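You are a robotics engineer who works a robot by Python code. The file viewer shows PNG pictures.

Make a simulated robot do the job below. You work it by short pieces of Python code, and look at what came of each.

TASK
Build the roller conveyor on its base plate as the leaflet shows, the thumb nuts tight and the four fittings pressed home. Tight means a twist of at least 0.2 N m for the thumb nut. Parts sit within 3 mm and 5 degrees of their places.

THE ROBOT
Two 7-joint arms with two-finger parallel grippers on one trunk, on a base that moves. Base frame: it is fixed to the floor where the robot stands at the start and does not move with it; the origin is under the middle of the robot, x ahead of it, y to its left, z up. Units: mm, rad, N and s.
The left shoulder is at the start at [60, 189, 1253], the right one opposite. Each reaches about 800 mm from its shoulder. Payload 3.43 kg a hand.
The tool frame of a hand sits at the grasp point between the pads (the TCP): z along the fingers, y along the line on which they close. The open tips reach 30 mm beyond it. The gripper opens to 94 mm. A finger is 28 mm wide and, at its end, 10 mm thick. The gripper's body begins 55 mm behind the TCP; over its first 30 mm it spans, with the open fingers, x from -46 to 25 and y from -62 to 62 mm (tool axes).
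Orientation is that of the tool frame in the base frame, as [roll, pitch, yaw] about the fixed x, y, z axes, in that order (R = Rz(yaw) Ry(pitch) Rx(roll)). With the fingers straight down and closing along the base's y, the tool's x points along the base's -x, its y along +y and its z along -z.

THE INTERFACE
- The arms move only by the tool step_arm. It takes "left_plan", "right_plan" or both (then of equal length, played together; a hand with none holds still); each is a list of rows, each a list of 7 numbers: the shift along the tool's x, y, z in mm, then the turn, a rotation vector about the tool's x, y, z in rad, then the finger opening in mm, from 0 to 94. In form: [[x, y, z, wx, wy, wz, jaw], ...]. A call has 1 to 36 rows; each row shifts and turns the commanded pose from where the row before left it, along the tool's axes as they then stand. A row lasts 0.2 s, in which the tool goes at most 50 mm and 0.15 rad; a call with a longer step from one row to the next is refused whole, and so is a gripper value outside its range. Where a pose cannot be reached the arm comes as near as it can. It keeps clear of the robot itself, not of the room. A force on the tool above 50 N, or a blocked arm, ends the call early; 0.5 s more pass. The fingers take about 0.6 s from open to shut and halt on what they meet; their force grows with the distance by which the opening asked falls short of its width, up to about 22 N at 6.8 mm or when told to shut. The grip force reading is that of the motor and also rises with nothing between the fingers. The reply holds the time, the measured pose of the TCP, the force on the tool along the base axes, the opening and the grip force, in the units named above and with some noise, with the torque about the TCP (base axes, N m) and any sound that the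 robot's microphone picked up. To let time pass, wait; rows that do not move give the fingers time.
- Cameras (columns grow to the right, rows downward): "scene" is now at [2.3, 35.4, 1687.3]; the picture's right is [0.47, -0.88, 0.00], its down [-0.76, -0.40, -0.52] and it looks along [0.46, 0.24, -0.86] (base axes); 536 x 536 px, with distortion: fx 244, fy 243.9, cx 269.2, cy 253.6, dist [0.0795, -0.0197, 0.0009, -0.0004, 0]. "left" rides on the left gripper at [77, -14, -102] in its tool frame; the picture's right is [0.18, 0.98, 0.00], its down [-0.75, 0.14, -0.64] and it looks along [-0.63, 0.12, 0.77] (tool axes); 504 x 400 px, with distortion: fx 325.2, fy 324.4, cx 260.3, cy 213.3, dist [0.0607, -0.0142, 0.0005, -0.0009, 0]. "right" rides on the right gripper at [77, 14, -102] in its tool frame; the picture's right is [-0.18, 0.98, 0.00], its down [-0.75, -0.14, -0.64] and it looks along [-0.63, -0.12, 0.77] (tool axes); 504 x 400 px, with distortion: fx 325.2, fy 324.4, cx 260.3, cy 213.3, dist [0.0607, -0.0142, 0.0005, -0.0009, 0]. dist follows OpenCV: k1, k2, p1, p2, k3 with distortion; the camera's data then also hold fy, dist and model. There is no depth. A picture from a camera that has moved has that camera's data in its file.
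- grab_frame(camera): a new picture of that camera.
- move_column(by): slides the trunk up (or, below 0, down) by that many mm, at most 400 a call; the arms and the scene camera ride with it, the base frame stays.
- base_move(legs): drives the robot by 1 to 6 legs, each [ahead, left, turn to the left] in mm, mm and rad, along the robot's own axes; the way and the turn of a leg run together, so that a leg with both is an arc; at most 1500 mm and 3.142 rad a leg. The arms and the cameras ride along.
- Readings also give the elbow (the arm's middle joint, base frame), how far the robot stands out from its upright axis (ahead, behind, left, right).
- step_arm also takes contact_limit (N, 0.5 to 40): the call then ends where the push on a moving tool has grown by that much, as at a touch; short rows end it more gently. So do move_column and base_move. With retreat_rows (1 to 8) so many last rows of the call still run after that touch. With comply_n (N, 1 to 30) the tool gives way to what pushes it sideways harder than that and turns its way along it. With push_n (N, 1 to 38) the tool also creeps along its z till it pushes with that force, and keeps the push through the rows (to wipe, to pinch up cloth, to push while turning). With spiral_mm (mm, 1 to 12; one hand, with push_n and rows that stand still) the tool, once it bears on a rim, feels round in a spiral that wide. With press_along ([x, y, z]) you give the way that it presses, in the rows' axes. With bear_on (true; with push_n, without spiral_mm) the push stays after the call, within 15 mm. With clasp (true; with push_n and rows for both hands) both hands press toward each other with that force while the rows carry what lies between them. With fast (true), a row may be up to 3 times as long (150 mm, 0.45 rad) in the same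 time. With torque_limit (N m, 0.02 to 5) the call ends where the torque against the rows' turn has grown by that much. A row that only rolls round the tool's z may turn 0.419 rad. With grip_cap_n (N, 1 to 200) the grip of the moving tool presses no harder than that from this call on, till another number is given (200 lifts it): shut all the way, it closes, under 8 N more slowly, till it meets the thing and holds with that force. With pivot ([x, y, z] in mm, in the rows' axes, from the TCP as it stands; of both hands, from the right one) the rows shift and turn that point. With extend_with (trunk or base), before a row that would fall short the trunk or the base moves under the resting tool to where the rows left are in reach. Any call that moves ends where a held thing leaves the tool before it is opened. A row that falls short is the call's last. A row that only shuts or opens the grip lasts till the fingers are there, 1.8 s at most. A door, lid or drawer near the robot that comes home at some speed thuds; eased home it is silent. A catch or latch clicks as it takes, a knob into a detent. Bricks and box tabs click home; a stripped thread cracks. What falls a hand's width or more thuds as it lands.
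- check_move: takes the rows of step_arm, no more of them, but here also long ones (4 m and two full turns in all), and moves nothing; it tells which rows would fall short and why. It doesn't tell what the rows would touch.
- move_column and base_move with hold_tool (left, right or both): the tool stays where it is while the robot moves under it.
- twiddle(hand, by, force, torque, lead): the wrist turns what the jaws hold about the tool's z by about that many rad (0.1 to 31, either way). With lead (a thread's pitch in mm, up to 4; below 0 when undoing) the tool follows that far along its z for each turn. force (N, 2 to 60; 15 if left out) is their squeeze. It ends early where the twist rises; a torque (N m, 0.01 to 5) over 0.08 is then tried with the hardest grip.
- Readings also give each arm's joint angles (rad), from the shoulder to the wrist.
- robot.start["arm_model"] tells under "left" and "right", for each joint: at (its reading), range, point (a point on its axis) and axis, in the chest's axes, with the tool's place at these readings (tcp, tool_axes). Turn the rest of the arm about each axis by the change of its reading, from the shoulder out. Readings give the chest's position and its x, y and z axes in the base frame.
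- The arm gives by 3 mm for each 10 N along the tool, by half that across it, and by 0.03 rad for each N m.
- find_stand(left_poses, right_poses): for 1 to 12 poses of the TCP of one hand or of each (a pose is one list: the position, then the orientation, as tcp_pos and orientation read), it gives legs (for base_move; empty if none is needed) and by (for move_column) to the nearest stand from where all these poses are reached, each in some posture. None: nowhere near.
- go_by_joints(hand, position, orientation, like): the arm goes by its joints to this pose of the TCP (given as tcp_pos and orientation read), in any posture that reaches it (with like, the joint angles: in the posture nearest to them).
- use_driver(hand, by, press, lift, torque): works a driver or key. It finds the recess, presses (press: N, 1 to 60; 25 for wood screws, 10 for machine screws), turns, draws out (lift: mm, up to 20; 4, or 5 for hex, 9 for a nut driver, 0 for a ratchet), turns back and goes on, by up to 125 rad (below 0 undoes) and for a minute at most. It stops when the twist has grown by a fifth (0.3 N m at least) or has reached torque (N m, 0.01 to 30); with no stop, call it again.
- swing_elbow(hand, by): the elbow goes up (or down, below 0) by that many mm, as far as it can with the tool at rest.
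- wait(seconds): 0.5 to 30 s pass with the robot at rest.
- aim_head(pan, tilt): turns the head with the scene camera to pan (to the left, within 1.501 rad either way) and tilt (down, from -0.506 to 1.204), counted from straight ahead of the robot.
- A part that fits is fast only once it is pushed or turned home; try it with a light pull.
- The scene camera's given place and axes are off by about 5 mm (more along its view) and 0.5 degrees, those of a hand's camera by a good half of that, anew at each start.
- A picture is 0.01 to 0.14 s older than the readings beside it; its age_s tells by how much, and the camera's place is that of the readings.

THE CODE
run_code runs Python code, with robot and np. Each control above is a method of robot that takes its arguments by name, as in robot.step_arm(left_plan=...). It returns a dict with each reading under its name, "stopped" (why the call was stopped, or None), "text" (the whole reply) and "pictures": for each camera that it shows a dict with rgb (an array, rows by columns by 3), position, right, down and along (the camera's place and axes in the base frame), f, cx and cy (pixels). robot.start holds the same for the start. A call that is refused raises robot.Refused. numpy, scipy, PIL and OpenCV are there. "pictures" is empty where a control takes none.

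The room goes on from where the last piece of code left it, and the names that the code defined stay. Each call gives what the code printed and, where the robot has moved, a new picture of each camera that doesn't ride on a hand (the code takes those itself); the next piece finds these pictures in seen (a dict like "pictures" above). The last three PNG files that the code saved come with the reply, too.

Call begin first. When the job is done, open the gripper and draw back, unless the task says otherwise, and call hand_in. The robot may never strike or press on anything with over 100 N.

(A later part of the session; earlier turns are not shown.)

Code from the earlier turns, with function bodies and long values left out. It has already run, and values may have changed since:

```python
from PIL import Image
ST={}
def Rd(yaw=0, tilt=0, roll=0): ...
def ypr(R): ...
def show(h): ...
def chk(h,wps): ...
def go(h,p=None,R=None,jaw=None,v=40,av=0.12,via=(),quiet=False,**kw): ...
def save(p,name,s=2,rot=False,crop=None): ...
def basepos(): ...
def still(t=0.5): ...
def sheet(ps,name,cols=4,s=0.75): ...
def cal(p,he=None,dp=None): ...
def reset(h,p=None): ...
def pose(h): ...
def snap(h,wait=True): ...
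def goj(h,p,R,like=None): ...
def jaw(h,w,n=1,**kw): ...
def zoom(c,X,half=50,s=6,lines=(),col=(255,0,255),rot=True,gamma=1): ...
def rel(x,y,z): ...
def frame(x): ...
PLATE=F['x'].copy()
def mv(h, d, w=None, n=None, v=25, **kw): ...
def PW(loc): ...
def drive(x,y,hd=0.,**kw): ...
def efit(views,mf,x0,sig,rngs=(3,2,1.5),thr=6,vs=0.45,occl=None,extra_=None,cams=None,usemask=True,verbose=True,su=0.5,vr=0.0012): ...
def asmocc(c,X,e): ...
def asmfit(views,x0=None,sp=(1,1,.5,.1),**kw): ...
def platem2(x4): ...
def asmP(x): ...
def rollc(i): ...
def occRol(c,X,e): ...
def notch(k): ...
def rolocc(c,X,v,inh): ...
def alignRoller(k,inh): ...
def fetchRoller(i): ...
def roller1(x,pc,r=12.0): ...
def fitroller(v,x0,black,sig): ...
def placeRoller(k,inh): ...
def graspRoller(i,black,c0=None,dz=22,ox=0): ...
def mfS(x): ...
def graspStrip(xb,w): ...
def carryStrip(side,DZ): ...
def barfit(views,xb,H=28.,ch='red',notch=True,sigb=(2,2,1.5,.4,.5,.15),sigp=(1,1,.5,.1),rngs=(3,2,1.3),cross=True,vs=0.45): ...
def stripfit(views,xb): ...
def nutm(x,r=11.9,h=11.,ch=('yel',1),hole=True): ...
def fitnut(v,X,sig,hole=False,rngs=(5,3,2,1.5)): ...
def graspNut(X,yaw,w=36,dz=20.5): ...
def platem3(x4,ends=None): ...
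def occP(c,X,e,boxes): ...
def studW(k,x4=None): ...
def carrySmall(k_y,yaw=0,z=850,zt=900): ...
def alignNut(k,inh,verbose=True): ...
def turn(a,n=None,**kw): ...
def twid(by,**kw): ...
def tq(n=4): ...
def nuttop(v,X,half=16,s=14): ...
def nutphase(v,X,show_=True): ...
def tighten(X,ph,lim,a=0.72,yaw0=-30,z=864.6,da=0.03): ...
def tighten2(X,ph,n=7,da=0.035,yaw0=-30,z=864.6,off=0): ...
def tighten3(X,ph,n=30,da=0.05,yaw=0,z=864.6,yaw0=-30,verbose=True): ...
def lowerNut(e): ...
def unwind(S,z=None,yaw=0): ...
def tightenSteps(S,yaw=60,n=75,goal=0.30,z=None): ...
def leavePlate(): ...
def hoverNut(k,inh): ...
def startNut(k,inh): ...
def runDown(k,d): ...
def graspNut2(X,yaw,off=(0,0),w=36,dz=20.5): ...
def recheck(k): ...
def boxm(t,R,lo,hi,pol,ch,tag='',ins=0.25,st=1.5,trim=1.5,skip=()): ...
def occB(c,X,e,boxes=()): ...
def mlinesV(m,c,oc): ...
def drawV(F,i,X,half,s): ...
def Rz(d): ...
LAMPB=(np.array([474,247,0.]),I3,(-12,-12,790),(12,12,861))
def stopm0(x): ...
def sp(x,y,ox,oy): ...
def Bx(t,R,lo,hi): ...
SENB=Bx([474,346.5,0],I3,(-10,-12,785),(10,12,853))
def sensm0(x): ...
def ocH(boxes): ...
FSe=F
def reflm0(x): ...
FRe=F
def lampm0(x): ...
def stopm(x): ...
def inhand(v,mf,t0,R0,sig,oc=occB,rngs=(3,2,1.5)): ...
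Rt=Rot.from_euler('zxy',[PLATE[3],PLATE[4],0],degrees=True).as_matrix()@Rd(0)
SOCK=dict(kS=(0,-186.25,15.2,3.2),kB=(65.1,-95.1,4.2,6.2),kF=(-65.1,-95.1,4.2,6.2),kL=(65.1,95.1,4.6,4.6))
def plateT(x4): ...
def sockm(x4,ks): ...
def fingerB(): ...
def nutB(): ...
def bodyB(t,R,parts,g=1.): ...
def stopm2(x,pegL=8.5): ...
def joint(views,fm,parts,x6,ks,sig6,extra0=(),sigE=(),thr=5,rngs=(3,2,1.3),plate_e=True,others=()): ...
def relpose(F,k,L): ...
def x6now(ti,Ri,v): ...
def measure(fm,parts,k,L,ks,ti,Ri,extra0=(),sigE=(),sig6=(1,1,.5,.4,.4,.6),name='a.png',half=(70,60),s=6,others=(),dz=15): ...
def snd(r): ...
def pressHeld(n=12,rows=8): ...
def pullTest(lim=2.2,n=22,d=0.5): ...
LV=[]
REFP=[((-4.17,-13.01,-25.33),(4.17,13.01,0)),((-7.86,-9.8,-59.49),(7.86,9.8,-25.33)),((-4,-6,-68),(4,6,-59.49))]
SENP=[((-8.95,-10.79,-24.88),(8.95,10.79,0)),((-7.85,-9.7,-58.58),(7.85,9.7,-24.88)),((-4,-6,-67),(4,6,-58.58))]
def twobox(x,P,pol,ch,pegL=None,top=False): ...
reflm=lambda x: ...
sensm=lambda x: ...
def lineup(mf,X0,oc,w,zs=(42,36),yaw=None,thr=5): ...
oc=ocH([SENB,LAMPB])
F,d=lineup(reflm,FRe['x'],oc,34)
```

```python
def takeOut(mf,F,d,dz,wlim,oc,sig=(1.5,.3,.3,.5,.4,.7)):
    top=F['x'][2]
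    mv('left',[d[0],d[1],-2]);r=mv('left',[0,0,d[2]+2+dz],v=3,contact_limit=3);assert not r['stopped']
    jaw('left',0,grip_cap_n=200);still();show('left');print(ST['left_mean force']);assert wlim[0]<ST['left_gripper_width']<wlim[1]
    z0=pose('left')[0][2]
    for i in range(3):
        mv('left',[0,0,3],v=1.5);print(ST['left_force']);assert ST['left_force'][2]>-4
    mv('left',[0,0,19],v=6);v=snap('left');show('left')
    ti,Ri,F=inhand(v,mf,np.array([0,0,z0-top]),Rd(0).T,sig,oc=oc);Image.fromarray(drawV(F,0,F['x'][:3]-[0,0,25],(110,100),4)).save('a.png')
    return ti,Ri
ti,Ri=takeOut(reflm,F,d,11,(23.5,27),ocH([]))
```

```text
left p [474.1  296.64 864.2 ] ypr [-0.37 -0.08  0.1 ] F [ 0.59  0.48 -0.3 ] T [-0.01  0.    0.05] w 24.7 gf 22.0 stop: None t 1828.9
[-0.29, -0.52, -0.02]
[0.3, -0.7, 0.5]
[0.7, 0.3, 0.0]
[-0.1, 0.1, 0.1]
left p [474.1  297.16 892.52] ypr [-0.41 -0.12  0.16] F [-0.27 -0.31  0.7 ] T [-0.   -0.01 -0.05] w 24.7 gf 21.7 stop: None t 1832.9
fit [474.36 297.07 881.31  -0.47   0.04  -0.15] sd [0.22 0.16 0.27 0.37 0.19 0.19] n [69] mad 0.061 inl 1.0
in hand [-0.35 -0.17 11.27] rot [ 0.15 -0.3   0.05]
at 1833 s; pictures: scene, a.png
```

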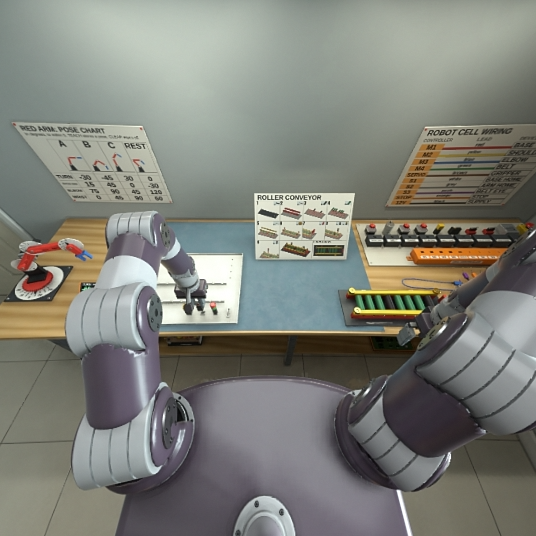

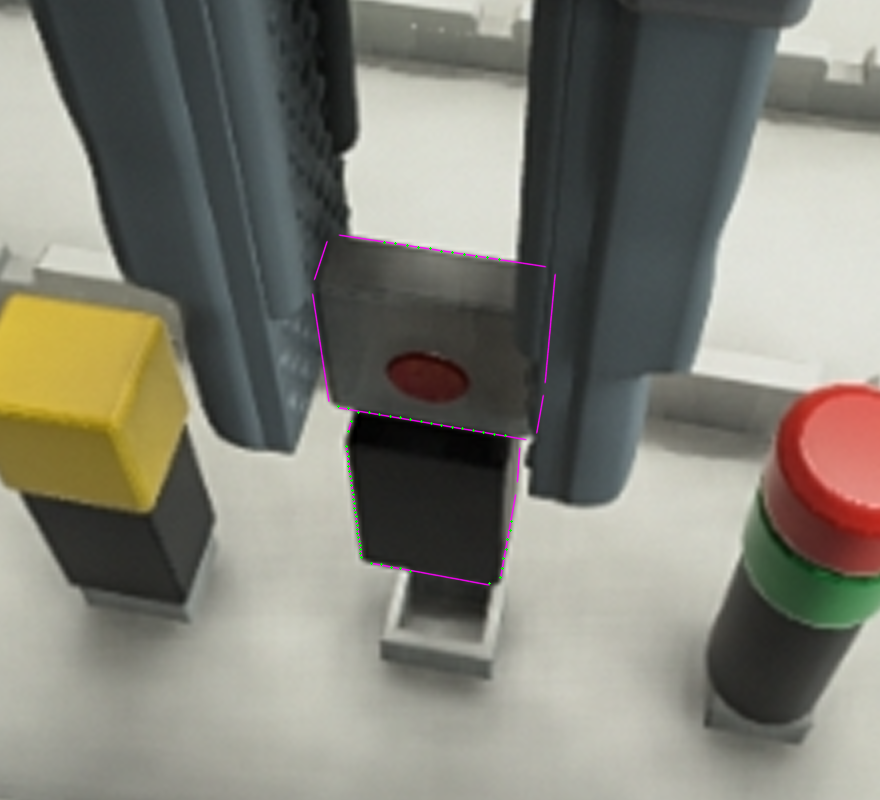

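```python
def carryFit(k,hz=935):
    p=pose('left')[0];go('left',(535,p[1],p[2]),Rd(0),v=10,quiet=True)
    b=basepos();go('left',(535,b[1]+235,p[2]),Rd(0),v=10,quiet=True)
    drive(b[0]+10,-405)
    K=PW([SOCK[k][0],SOCK[k][1],8.25]);p=pose('left')[0];go('left',(540,p[1],hz),Rd(0),v=12,quiet=True)
    return K
K=carryFit('kB');drive(70,-480);print(K)
go('left',(K[0]-0.35,K[1]-0.2,K[2]+68+11.3+50),Rt,v=20,via=[((K[0],K[1],938),Rt)])
print(chk('right',[((400,-900,1000),Rd(0)),((440,-830,990),Rd(90,0)),((570,-780,960),Rd(90,10)),((600,-700,900),Rd(90,35))]))
```

```text
base [  28.4  -400.42] -0.23 None 1839.0
base [  72.33 -479.64] -0.17 None 1842.5
[ 562.45 -547.43  796.61]
left p [ 561.77 -547.77  924.83] ypr [ 0.24 -0.06  0.4 ] F [-0.81 -0.25 -0.9 ] T [ 0.02 -0.    0.01] w 24.7 gf 22.0 stop: None t 1846.3
every row is in reach
at 1846 s; pictures: scene
```

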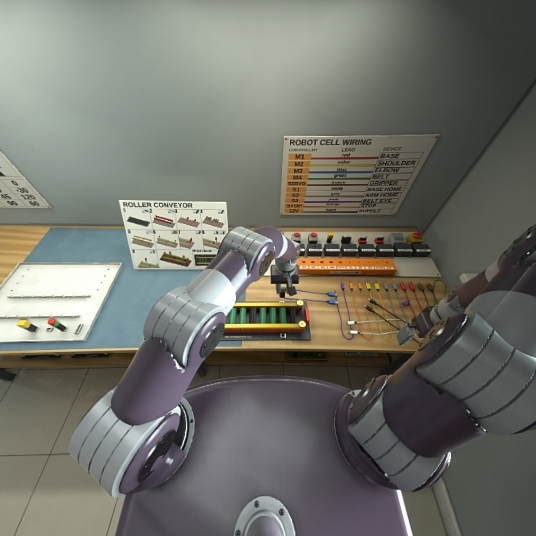

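```python
go('right',(440,-830,990),Rd(90,0),via=[((400,-900,1000),Rd(0))],quiet=True);go('right',(600,-700,900),Rd(90,35),via=[((570,-780,960),Rd(90,10))],v=25);print(ST['right_joint angles'],ST['left_joint angles'])
vl=snap('left');vr=snap('right');sheet([vl,vr],'a.png',2,1.9)
```

```text
right p [ 601.07 -700.89  899.96] ypr [90.08 35.08  0.08] F [ 1.17  0.51 -0.4 ] T [-0.03  0.04 -0.01] w 93.8 gf 0.1 stop: None t 1852.5
[0.305, 1.204, 0.358, 0.97, 0.73, 0.962, -2.414] [-0.538, 1.073, 0.293, 1.103, -0.009, 0.672, 0.548]
at 1853 s; pictures: scene, a.png
```

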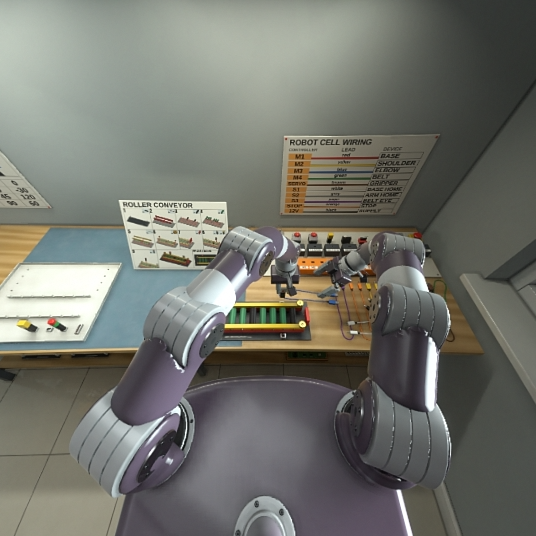

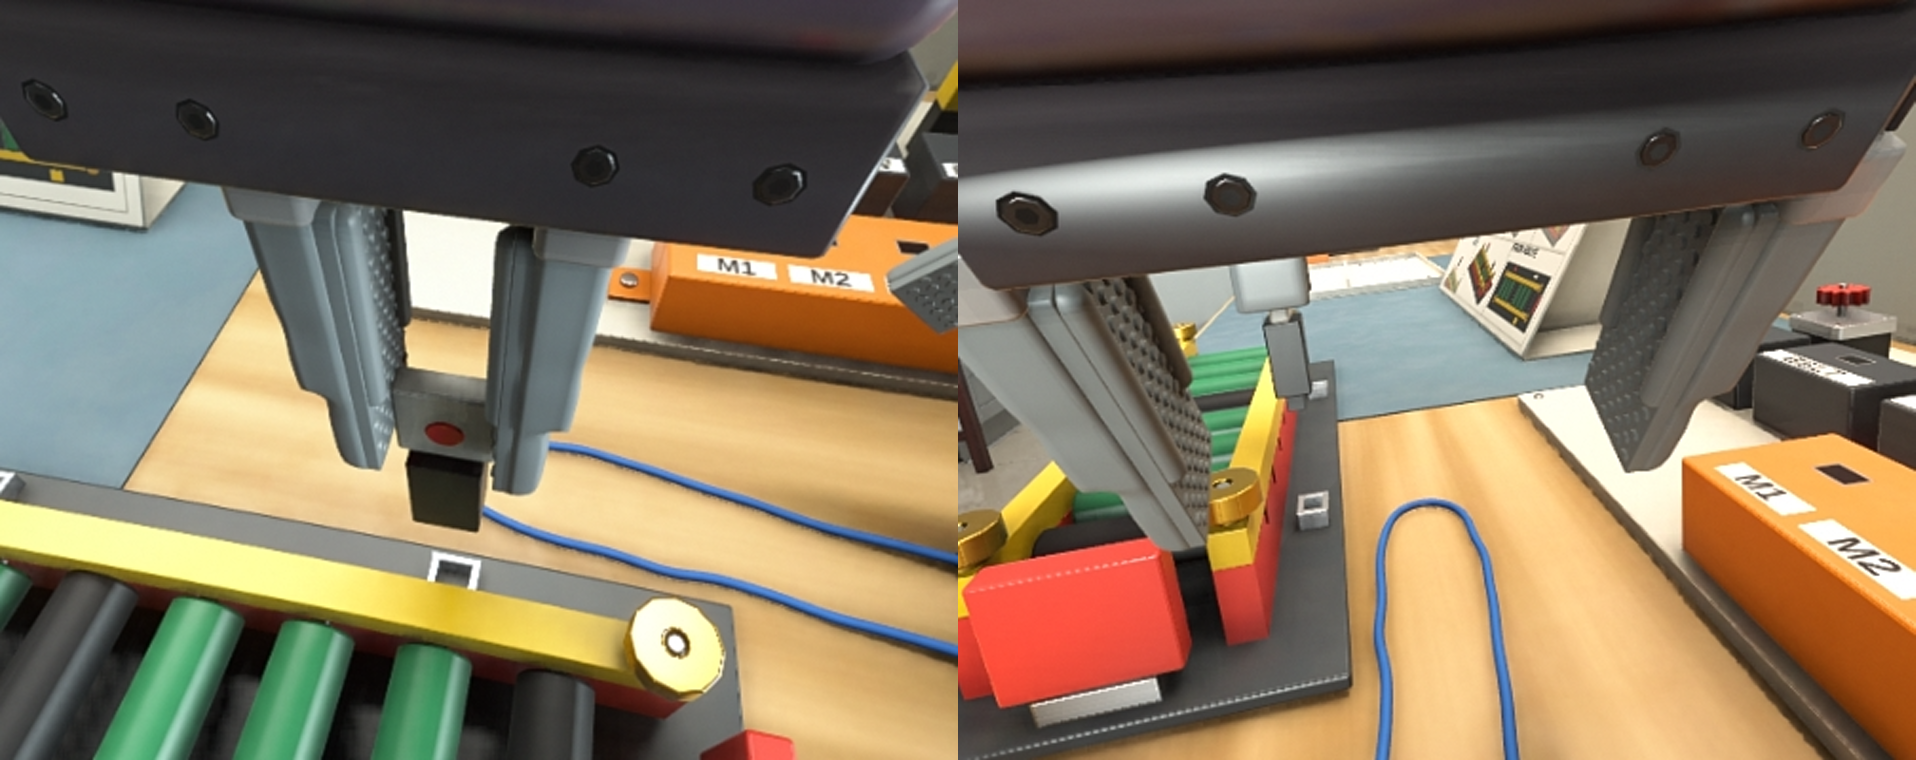

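```python
def twobox2(x,P,pol,ch,pegL=8.04,top=False):
    t,R=frame(x[:6]);m=twobox(x,P,pol,ch,top=top)
    for e in m:
        if e['tag']=='p': e['pol']=0
    z=P[1][0][2];p=boxm(t,R,(-4,-6,z-pegL),(4,6,z),0,'g',tag='f',ins=0.05,st=1.,trim=1.,skip=('top',))
    for e in p: e['hb']=(t,R,tuple(np.array(P[1][0])-[.6,.6,.3]),tuple(np.array(P[1][1])+[.6,.6,0]))
    return m+p
reflm2=lambda x,L=8.04:twobox2(x,REFP,0,'g',L,True)
tS,RS=plateT(PLATE[:4]);STOPI=(PW([0,-186.25,50.3]),RS,(-28,-7,-42),(28,7,1))
e,rv,F=measure(reflm2,REFP,'kB',67.5,['kB','kL'],ti,Ri,[8.04],[.5],others=[STOPI],name='b.png',half=(100,90),s=4,dz=40)
mv('left',[e[0],e[1],e[2]+15],v=10)
e,rv,F=measure(reflm2,REFP,'kB',67.5,['kB','kL'],ti,Ri,[8.04],[.5],others=[STOPI],dz=25)
```

```text
fit [ 497.19 -452.27  789.11    0.14  562.49 -547.55  913.23    0.11    0.31   -0.06    7.54] sd [0.32 0.36 0.26 0.05 0.32 0.37 0.26 0.25 0.22 0.14 0.24] n [169, 207] mad 0.149 inl 0.87
socket - peg tip [ -0.05  -0.07 -48.96] turn needed (rx,ry,rz) [0.05 0.06 0.03]
fit [ 497.06 -452.17  789.28    0.17  562.61 -547.81  879.32    0.6     0.31   -0.25    8.02] sd [0.33 0.38 0.26 0.06 0.34 0.39 0.28 0.27 0.22 0.17 0.26] n [111, 169] mad 0.117 inl 0.9
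socket - peg tip [ -0.44   0.33 -14.89] turn needed (rx,ry,rz) [ 0.05  0.25 -0.42]
at 1856 s; pictures: scene, b.png, a.png
```

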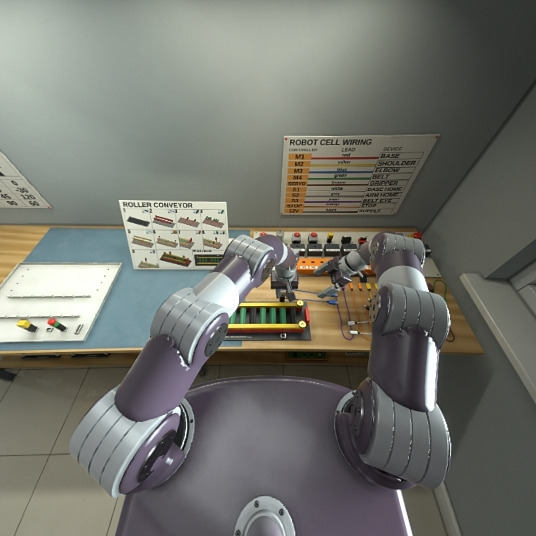

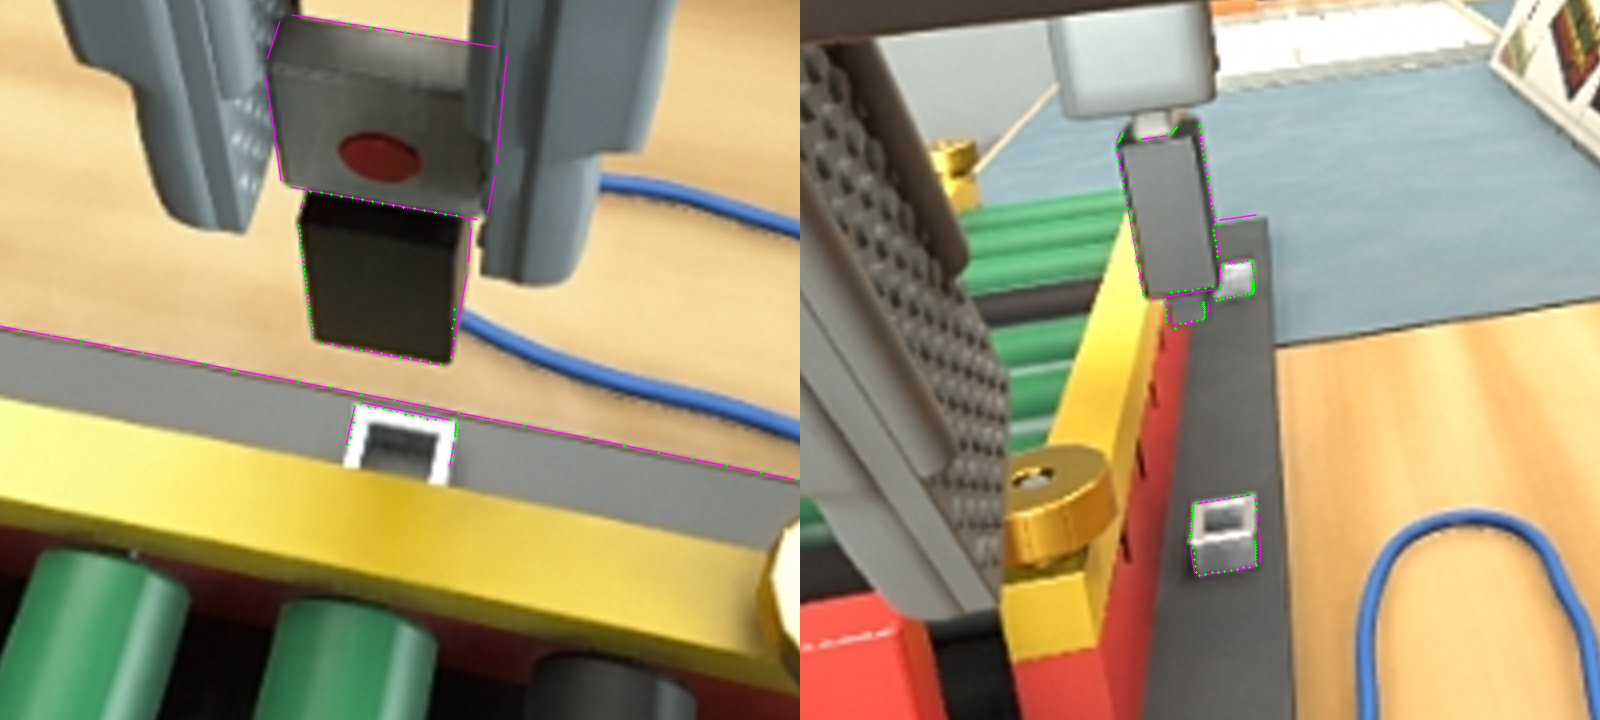

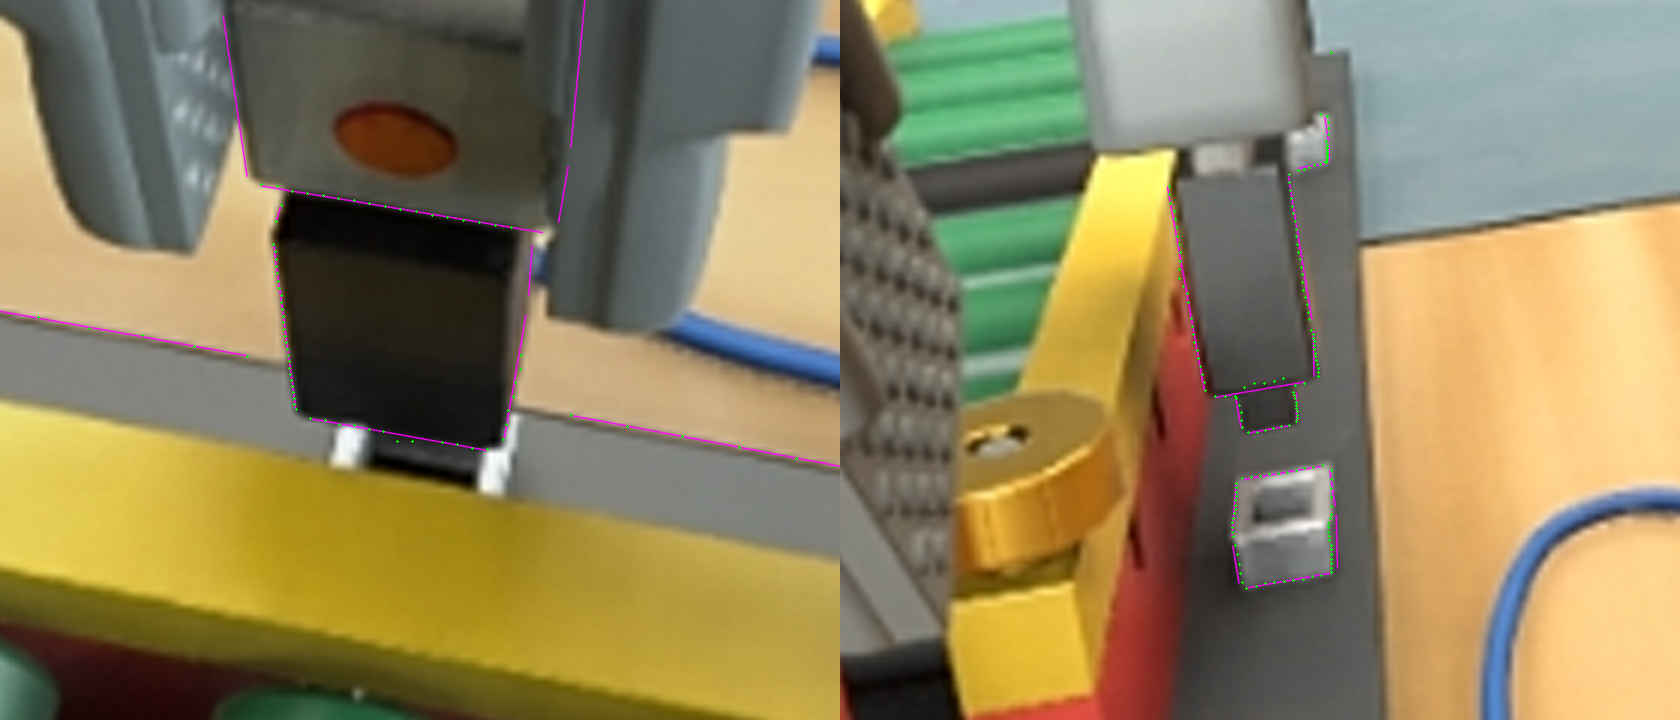

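```python
def insert(fm,P,k,L,ks,others,e):
    mv('left',[e[0]*.8,e[1]*.8,e[2]+3],v=6)
    e,rv,F=measure(fm,P,k,L,ks,ti,Ri,[8.04],[.2],others=others,dz=20,name='b.png')
    assert np.abs(e[:2]).max()<1.3
    z0=pose('left')[0][2]+e[2]
    mv('left',[e[0]*.8,e[1]*.8,-1.2])
    r=mv('left',[0,0,-10.5],v=0.7,contact_limit=4);still();show('left');print('depth',z0-pose('left')[0][2],ST['left_mean force'])
    e,rv,F=measure(fm,P,k,L,ks,ti,Ri,[8.04],[.2],others=others,dz=20)
    return e,r
e,r=insert(reflm2,REFP,'kB',67.5,['kB','kL'],[STOPI],e)
```

```text
fit [ 497.12 -451.96  789.1     0.13  561.75 -547.65  867.75    0.68    0.29   -0.63    8.07] sd [0.33 0.4  0.26 0.06 0.36 0.4  0.29 0.29 0.26 0.23 0.17] n [87, 151] mad 0.138 inl 0.92
socket - peg tip [-0.07  0.35 -3.49] turn needed (rx,ry,rz) [ 0.07  0.63 -0.55]
  >> heard: snap
left p [ 561.45 -547.29  867.56] ypr [ 0.29 -0.08  0.37] F [ 0.32 -1.75  2.  ] T [ 0.01  0.05 -0.01] w 24.7 gf 22.0 stop: None t 1861.2
depth 7.907383865353381 [-0.27, -0.59, 2.53]
fit [ 496.86 -451.8   788.86    0.15  561.95 -547.34  856.43    0.73    0.37   -0.21    8.03] sd [0.34 0.41 0.27 0.07 0.37 0.41 0.31 0.29 0.36 0.28 0.2 ] n [65, 95] mad 0.135 inl 0.87
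socket - peg tip [0.   0.13 7.58] turn needed (rx,ry,rz) [-0.    0.21 -0.59]
at 1862 s; pictures: scene, b.png, a.png
```

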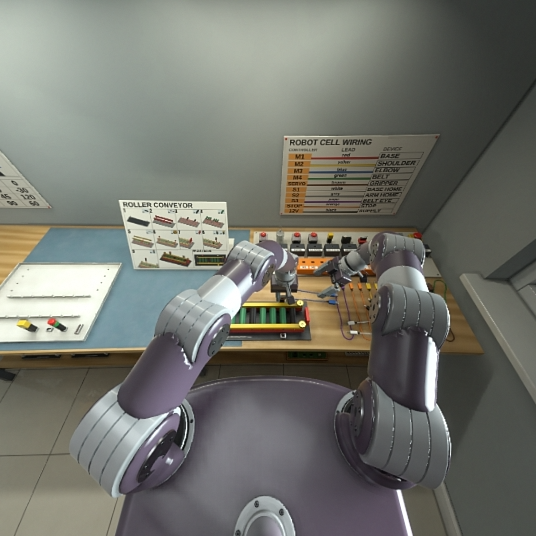

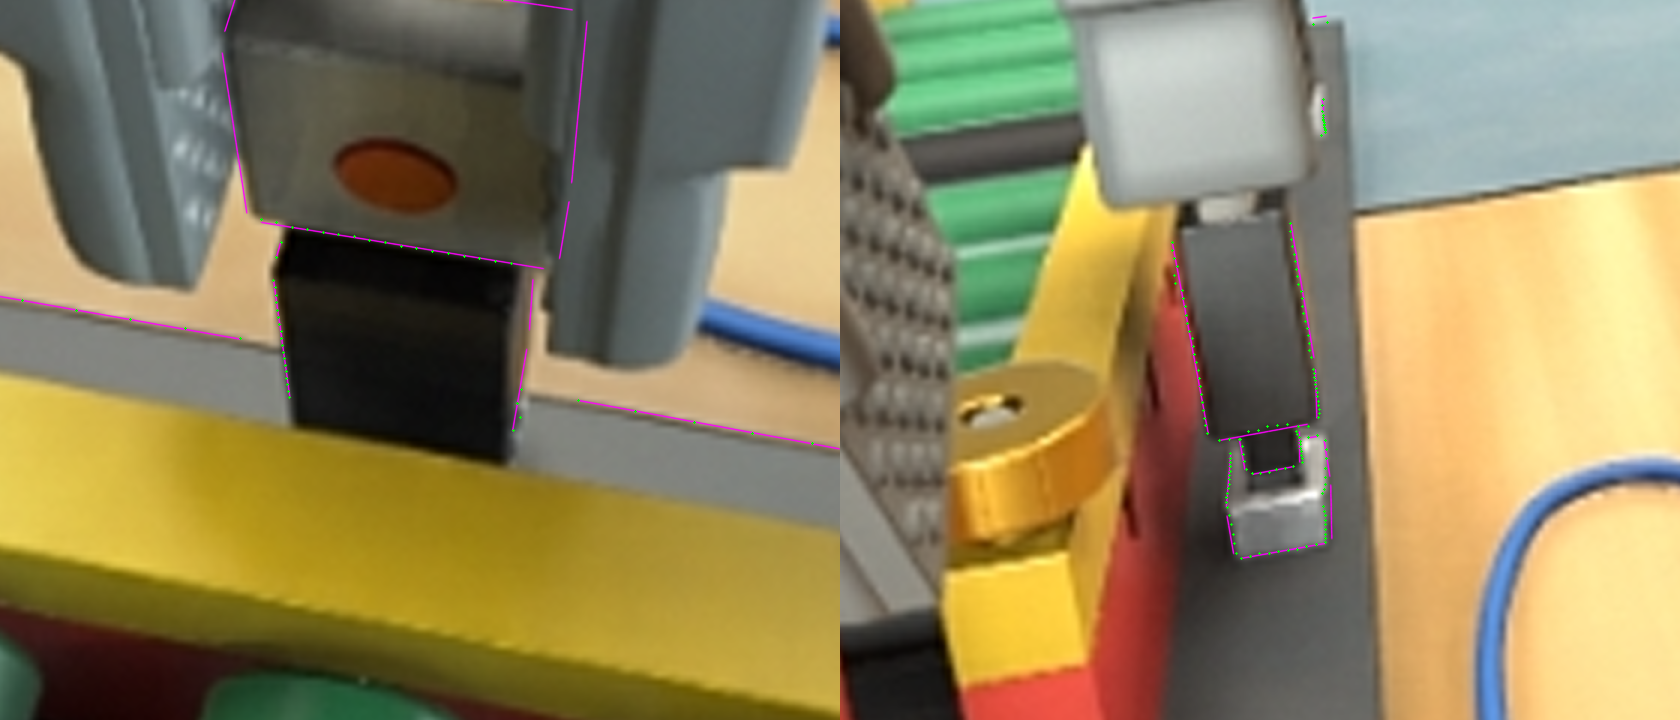

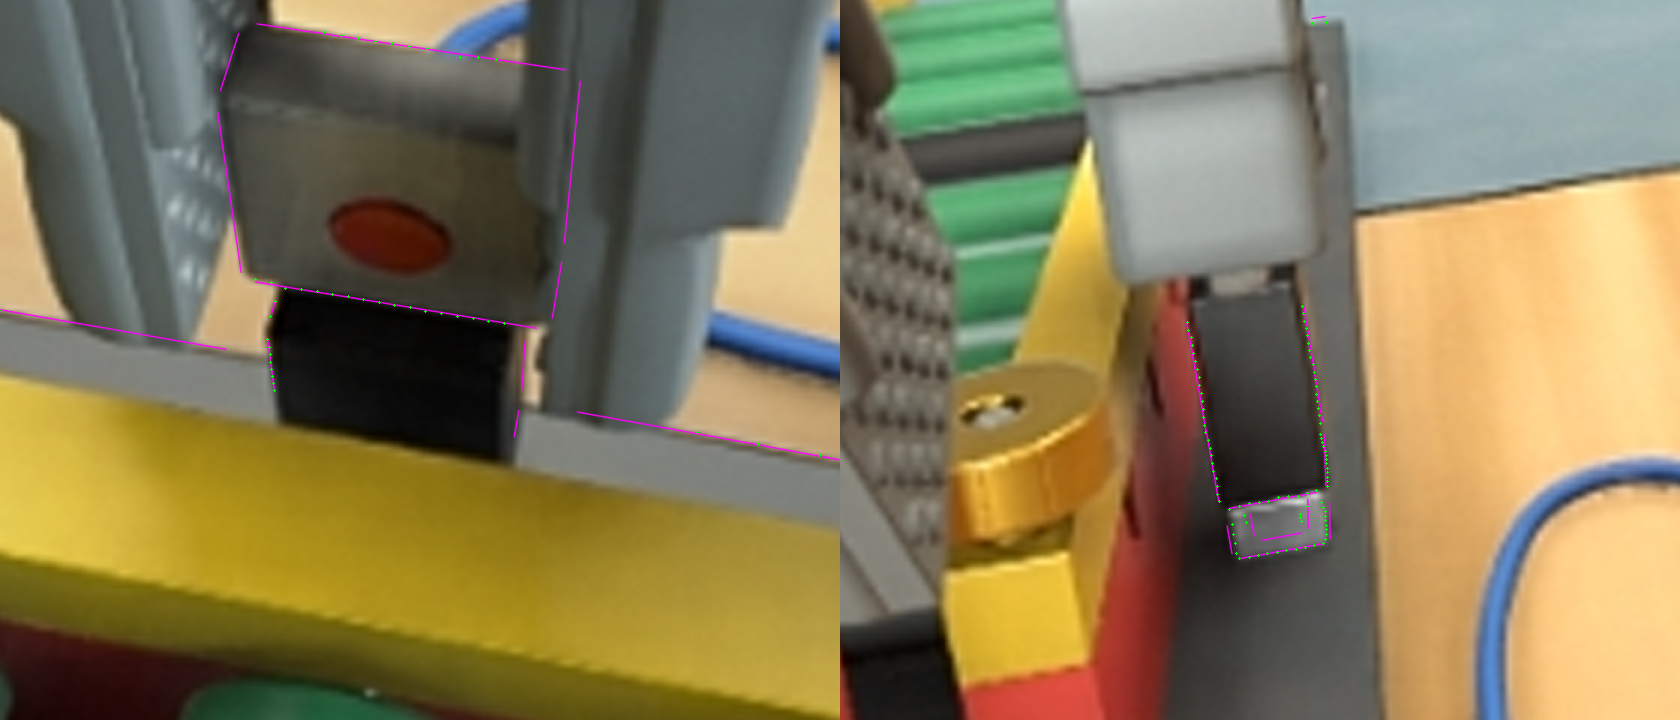

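```python
def finishFit(fm,P,k,L,ks,others,w):
    pressHeld(12,7);still();reset('left');print(ST['left_mean force'])
    held=pullTest();print('held',held)
    e,rv,F=measure(fm,P,k,L,ks,ti,Ri,[8.04],[.2],others=others,dz=20,name=None)
    assert held
    mv('left',[0,0,-0.8]);jaw('left',w);reset('left');mv('left',[0,0,12],v=4);mv('left',[0,0,55],v=15)
    vl=snap('left');vr=snap('right');X=PW([SOCK[k][0],SOCK[k][1],35])
    sheet([zoom(cal(vl),X,(100,90),4),zoom(cal(vr),X,(100,90),4)],'a.png',2,1)
finishFit(reflm2,REFP,'kB',67.5,['kB','kL'],[STOPI],38)
```

```text
] dz 0.0 F [-1.9, -2.0, 11.6]
[-0.96, -2.71, 11.58]
[(np.float64(0.0), 12.38), (np.float64(0.0), 9.5), (np.float64(0.0), 5.13), (np.float64(0.0), 5.29), (np.float64(0.0), 2.42), (np.float64(0.0), 3.19), (np.float64(0.0), 0.71), (np.float64(0.0), 0.0), (np.float64(0.0), -2.54)]
held True
fit [ 496.67 -451.9   789.15    0.15  561.79 -547.26  856.78    0.78    0.34   -0.15    8.02] sd [0.33 0.41 0.27 0.07 0.37 0.41 0.3  0.29 0.36 0.26 0.2 ] n [65, 105] mad 0.148 inl 0.88
socket - peg tip [ 0.05 -0.02  7.53] turn needed (rx,ry,rz) [ 0.02  0.15 -0.63]
at 1876 s; pictures: scene, a.png
```

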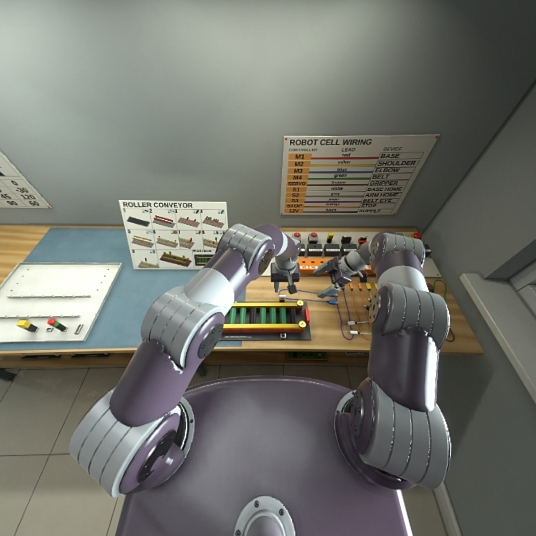

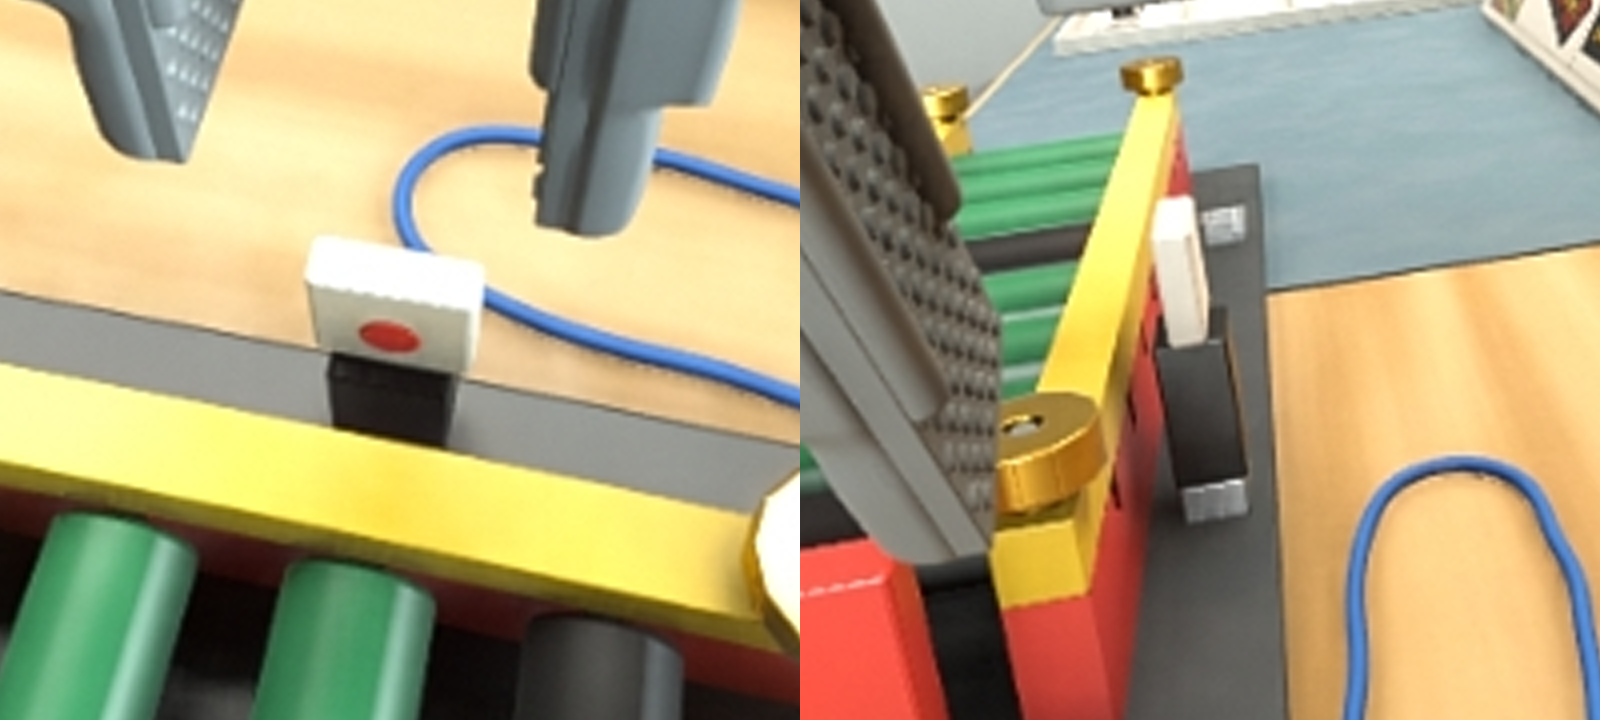

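```python
def parkObs():
    p=pose('right')[0]
    go('right',(440,-830,990),Rd(90,0),via=[((p[0]-20,min(p[1]-60,-760),965),Rd(90,10))],quiet=True);go('right',rel(280,-440,1000),Rd(0),quiet=True)
parkObs()
go('left',rel(450,245,960),Rd(0),via=[(np.r_[pose('left')[0][:2],960],Rd(0))],quiet=True);drive(15,100)
oc=ocH([]);F,d=lineup(sensm,FSe['x'],oc,32,thr=6)
Image.fromarray(drawV(F,0,F['x'][:3]-[0,0,10],(130,110),4)).save('a.png')
```

```text
(pose re-synced)
base [ 9.64 97.44] -0.17 None 1887.5
fit [474.93 346.82 852.15  -0.57   0.31   0.02] sd [0.17 0.08 0.26 0.36 0.13 0.14] n [135] mad 0.202 inl 0.92
top - tcp [ -0.12   0.44 -41.82] [-0.57 -0.12  0.13]
fit [475.15 346.35 852.13  -0.86   0.22  -0.1 ] sd [0.17 0.07 0.26 0.34 0.13 0.15] n [135] mad 0.222 inl 0.93
top - tcp [ -0.23  -0.21 -35.63] [-0.51 -0.1   0.07]
at 1890 s; pictures: scene, a.png
```

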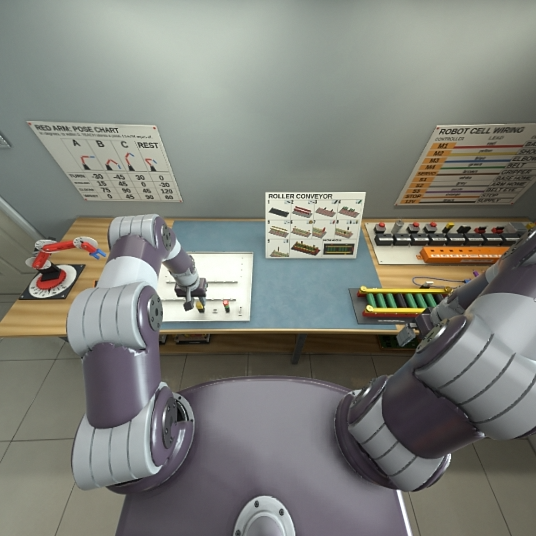

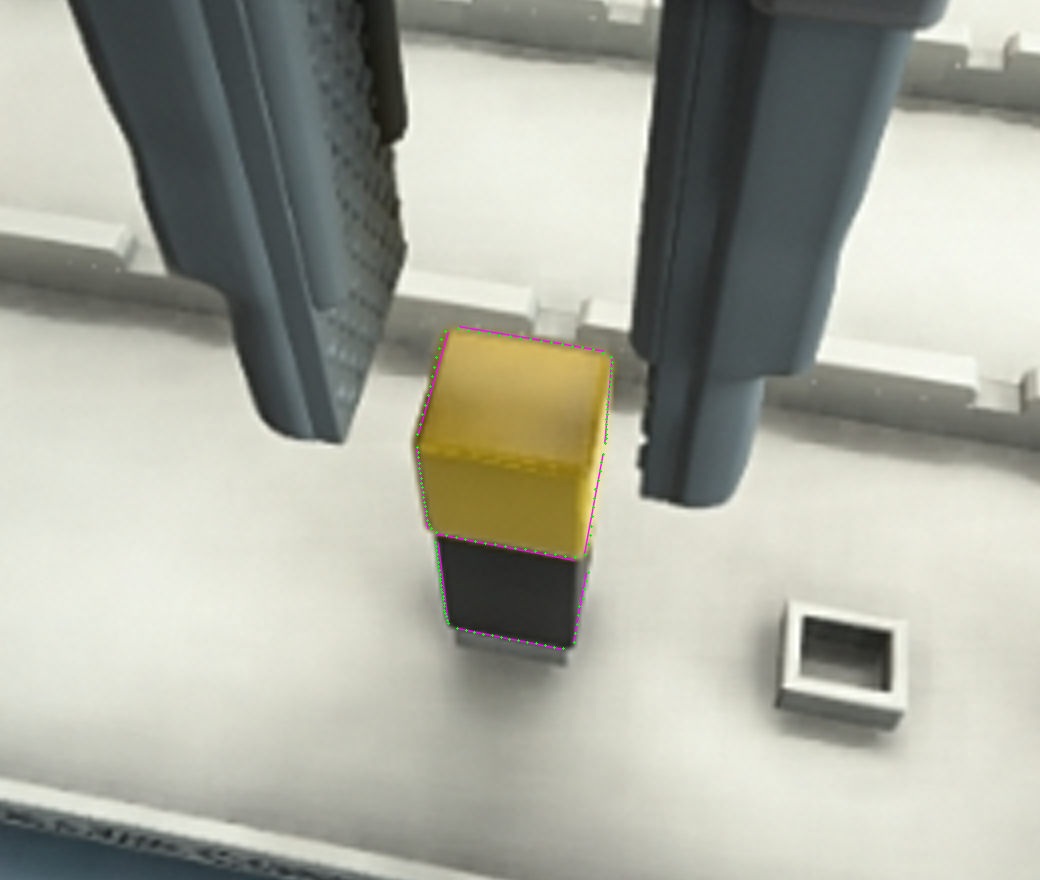

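```python
ti,Ri=takeOut(sensm,F,d,12,(19.5,23),ocH([]))
K=carryFit('kF');drive(10,-520);print(K)
go('left',(K[0]+ti[0],K[1]-ti[1],K[2]+67+12+52),Rt,v=20,via=[((K[0],K[1],938),Rt)]);print(ST['left_joint angles'])
print(chk('right',[((400,-900,1000),Rd(0)),((440,-830,990),Rd(90,0)),((430,-780,960),Rd(90,10)),((420,-705,895),Rd(90,35))]))
```

```text
left p [474.86 346.7  863.99] ypr [-0.49 -0.09  0.13] F [ 1.09  0.56 -0.4 ] T [ 0.08  0.02 -0.01] w 21.1 gf 22.3 stop: None t 1894.0
[-0.05, 0.05, 0.31]
[-0.8, -0.5, -0.5]
[0.5, -0.2, 0.0]
[-0.4, 0.2, 0.7]
left p [474.61 346.54 891.83] ypr [-0.49 -0.19  0.15] F [-0.28 -0.53 -0.4 ] T [-0.01 -0.02 -0.02] w 21.2 gf 22.3 stop: None t 1897.7
fit [474.51 346.8  879.76  -0.46  -0.26   0.07] sd [0.21 0.17 0.29 0.42 0.23 0.23] n [60] mad 0.097 inl 0.75
in hand [-0.29  0.   11.91] rot [ 0.39 -0.16 -0.04]
base [  26.13 -401.93] 0.11 None 1904.1
base [   2.94 -518.01] 0.0 None 1907.5
[ 432.25 -547.77  796.59]
left p [ 431.08 -547.47  928.02] ypr [ 0.14 -0.07  0.3 ] F [ 0.25  1.34 -0.8 ] T [0.01 0.02 0.01] w 21.2 gf 22.1 stop: None t 1910.9
[-0.538, 0.812, 0.499, 1.398, -0.009, 0.436, 0.548]
every row is in reach
at 1911 s; pictures: scene, a.png
```

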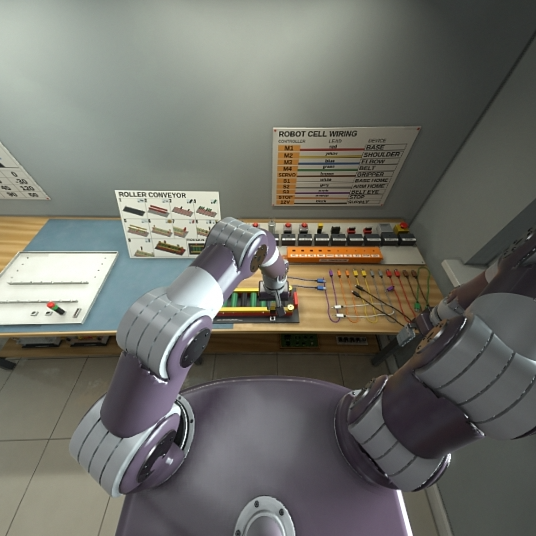

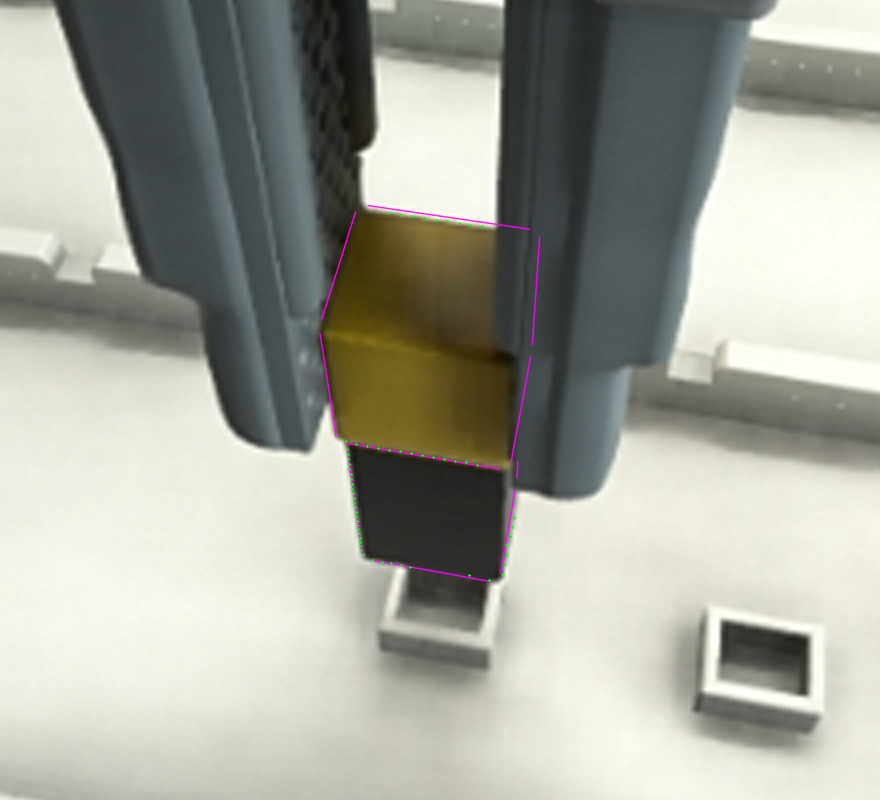

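```python
go('right',(440,-830,990),Rd(90,0),via=[((400,-900,1000),Rd(0))],quiet=True);go('right',(420,-705,895),Rd(90,35),via=[((430,-780,960),Rd(90,10))],v=25);print(ST['right_joint angles'])
sensm2=lambda x,L=8.04:twobox2(x,SENP,1,'yel',L,False)
REFI=(PW([65.1,-95.1,68.3]),RS,(-9,-14,-60),(9,14,1))
e,rv,F=measure(sensm2,SENP,'kF',66.6,['kF'],ti,Ri,[8.04],[.5],others=[STOPI,REFI],name='b.png',half=(100,90),s=4,dz=40)
assert np.abs(e[:2]).max()<3
mv('left',[e[0],e[1],e[2]+15],v=10)
e,rv,F=measure(sensm2,SENP,'kF',66.6,['kF'],ti,Ri,[8.04],[.5],others=[STOPI,REFI],dz=25)
```

```text
right p [ 419.85 -705.08  894.86] ypr [89.97 34.97 -0.11] F [ 0.43 -0.68 -0.1 ] T [0.   0.01 0.03] w 93.8 gf 0.0 stop: None t 1916.9
[0.312, 0.789, 0.82, 1.29, 0.986, 0.716, -2.794]
fit [ 497.63 -452.68  789.19    0.13  431.02 -547.15  913.96    0.12    0.32   -0.59    8.19] sd [0.34 0.37 0.26 0.09 0.33 0.39 0.28 0.29 0.28 0.22 0.28] n [119, 187] mad 0.21 inl 0.84
socket - peg tip [  1.03  -1.19 -50.54] turn needed (rx,ry,rz) [0.04 0.59 0.  ]
fit [ 497.46 -452.72  789.19    0.12  432.44 -548.01  878.05    0.16    0.48    0.12    8.04] sd [0.34 0.37 0.26 0.09 0.33 0.42 0.27 0.3  0.3  0.19 0.24] n [104, 165] mad 0.244 inl 0.81
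socket - peg tip [  0.25  -0.56 -14.62] turn needed (rx,ry,rz) [-0.12 -0.13 -0.04]
at 1919 s; pictures: scene, b.png, a.png
```

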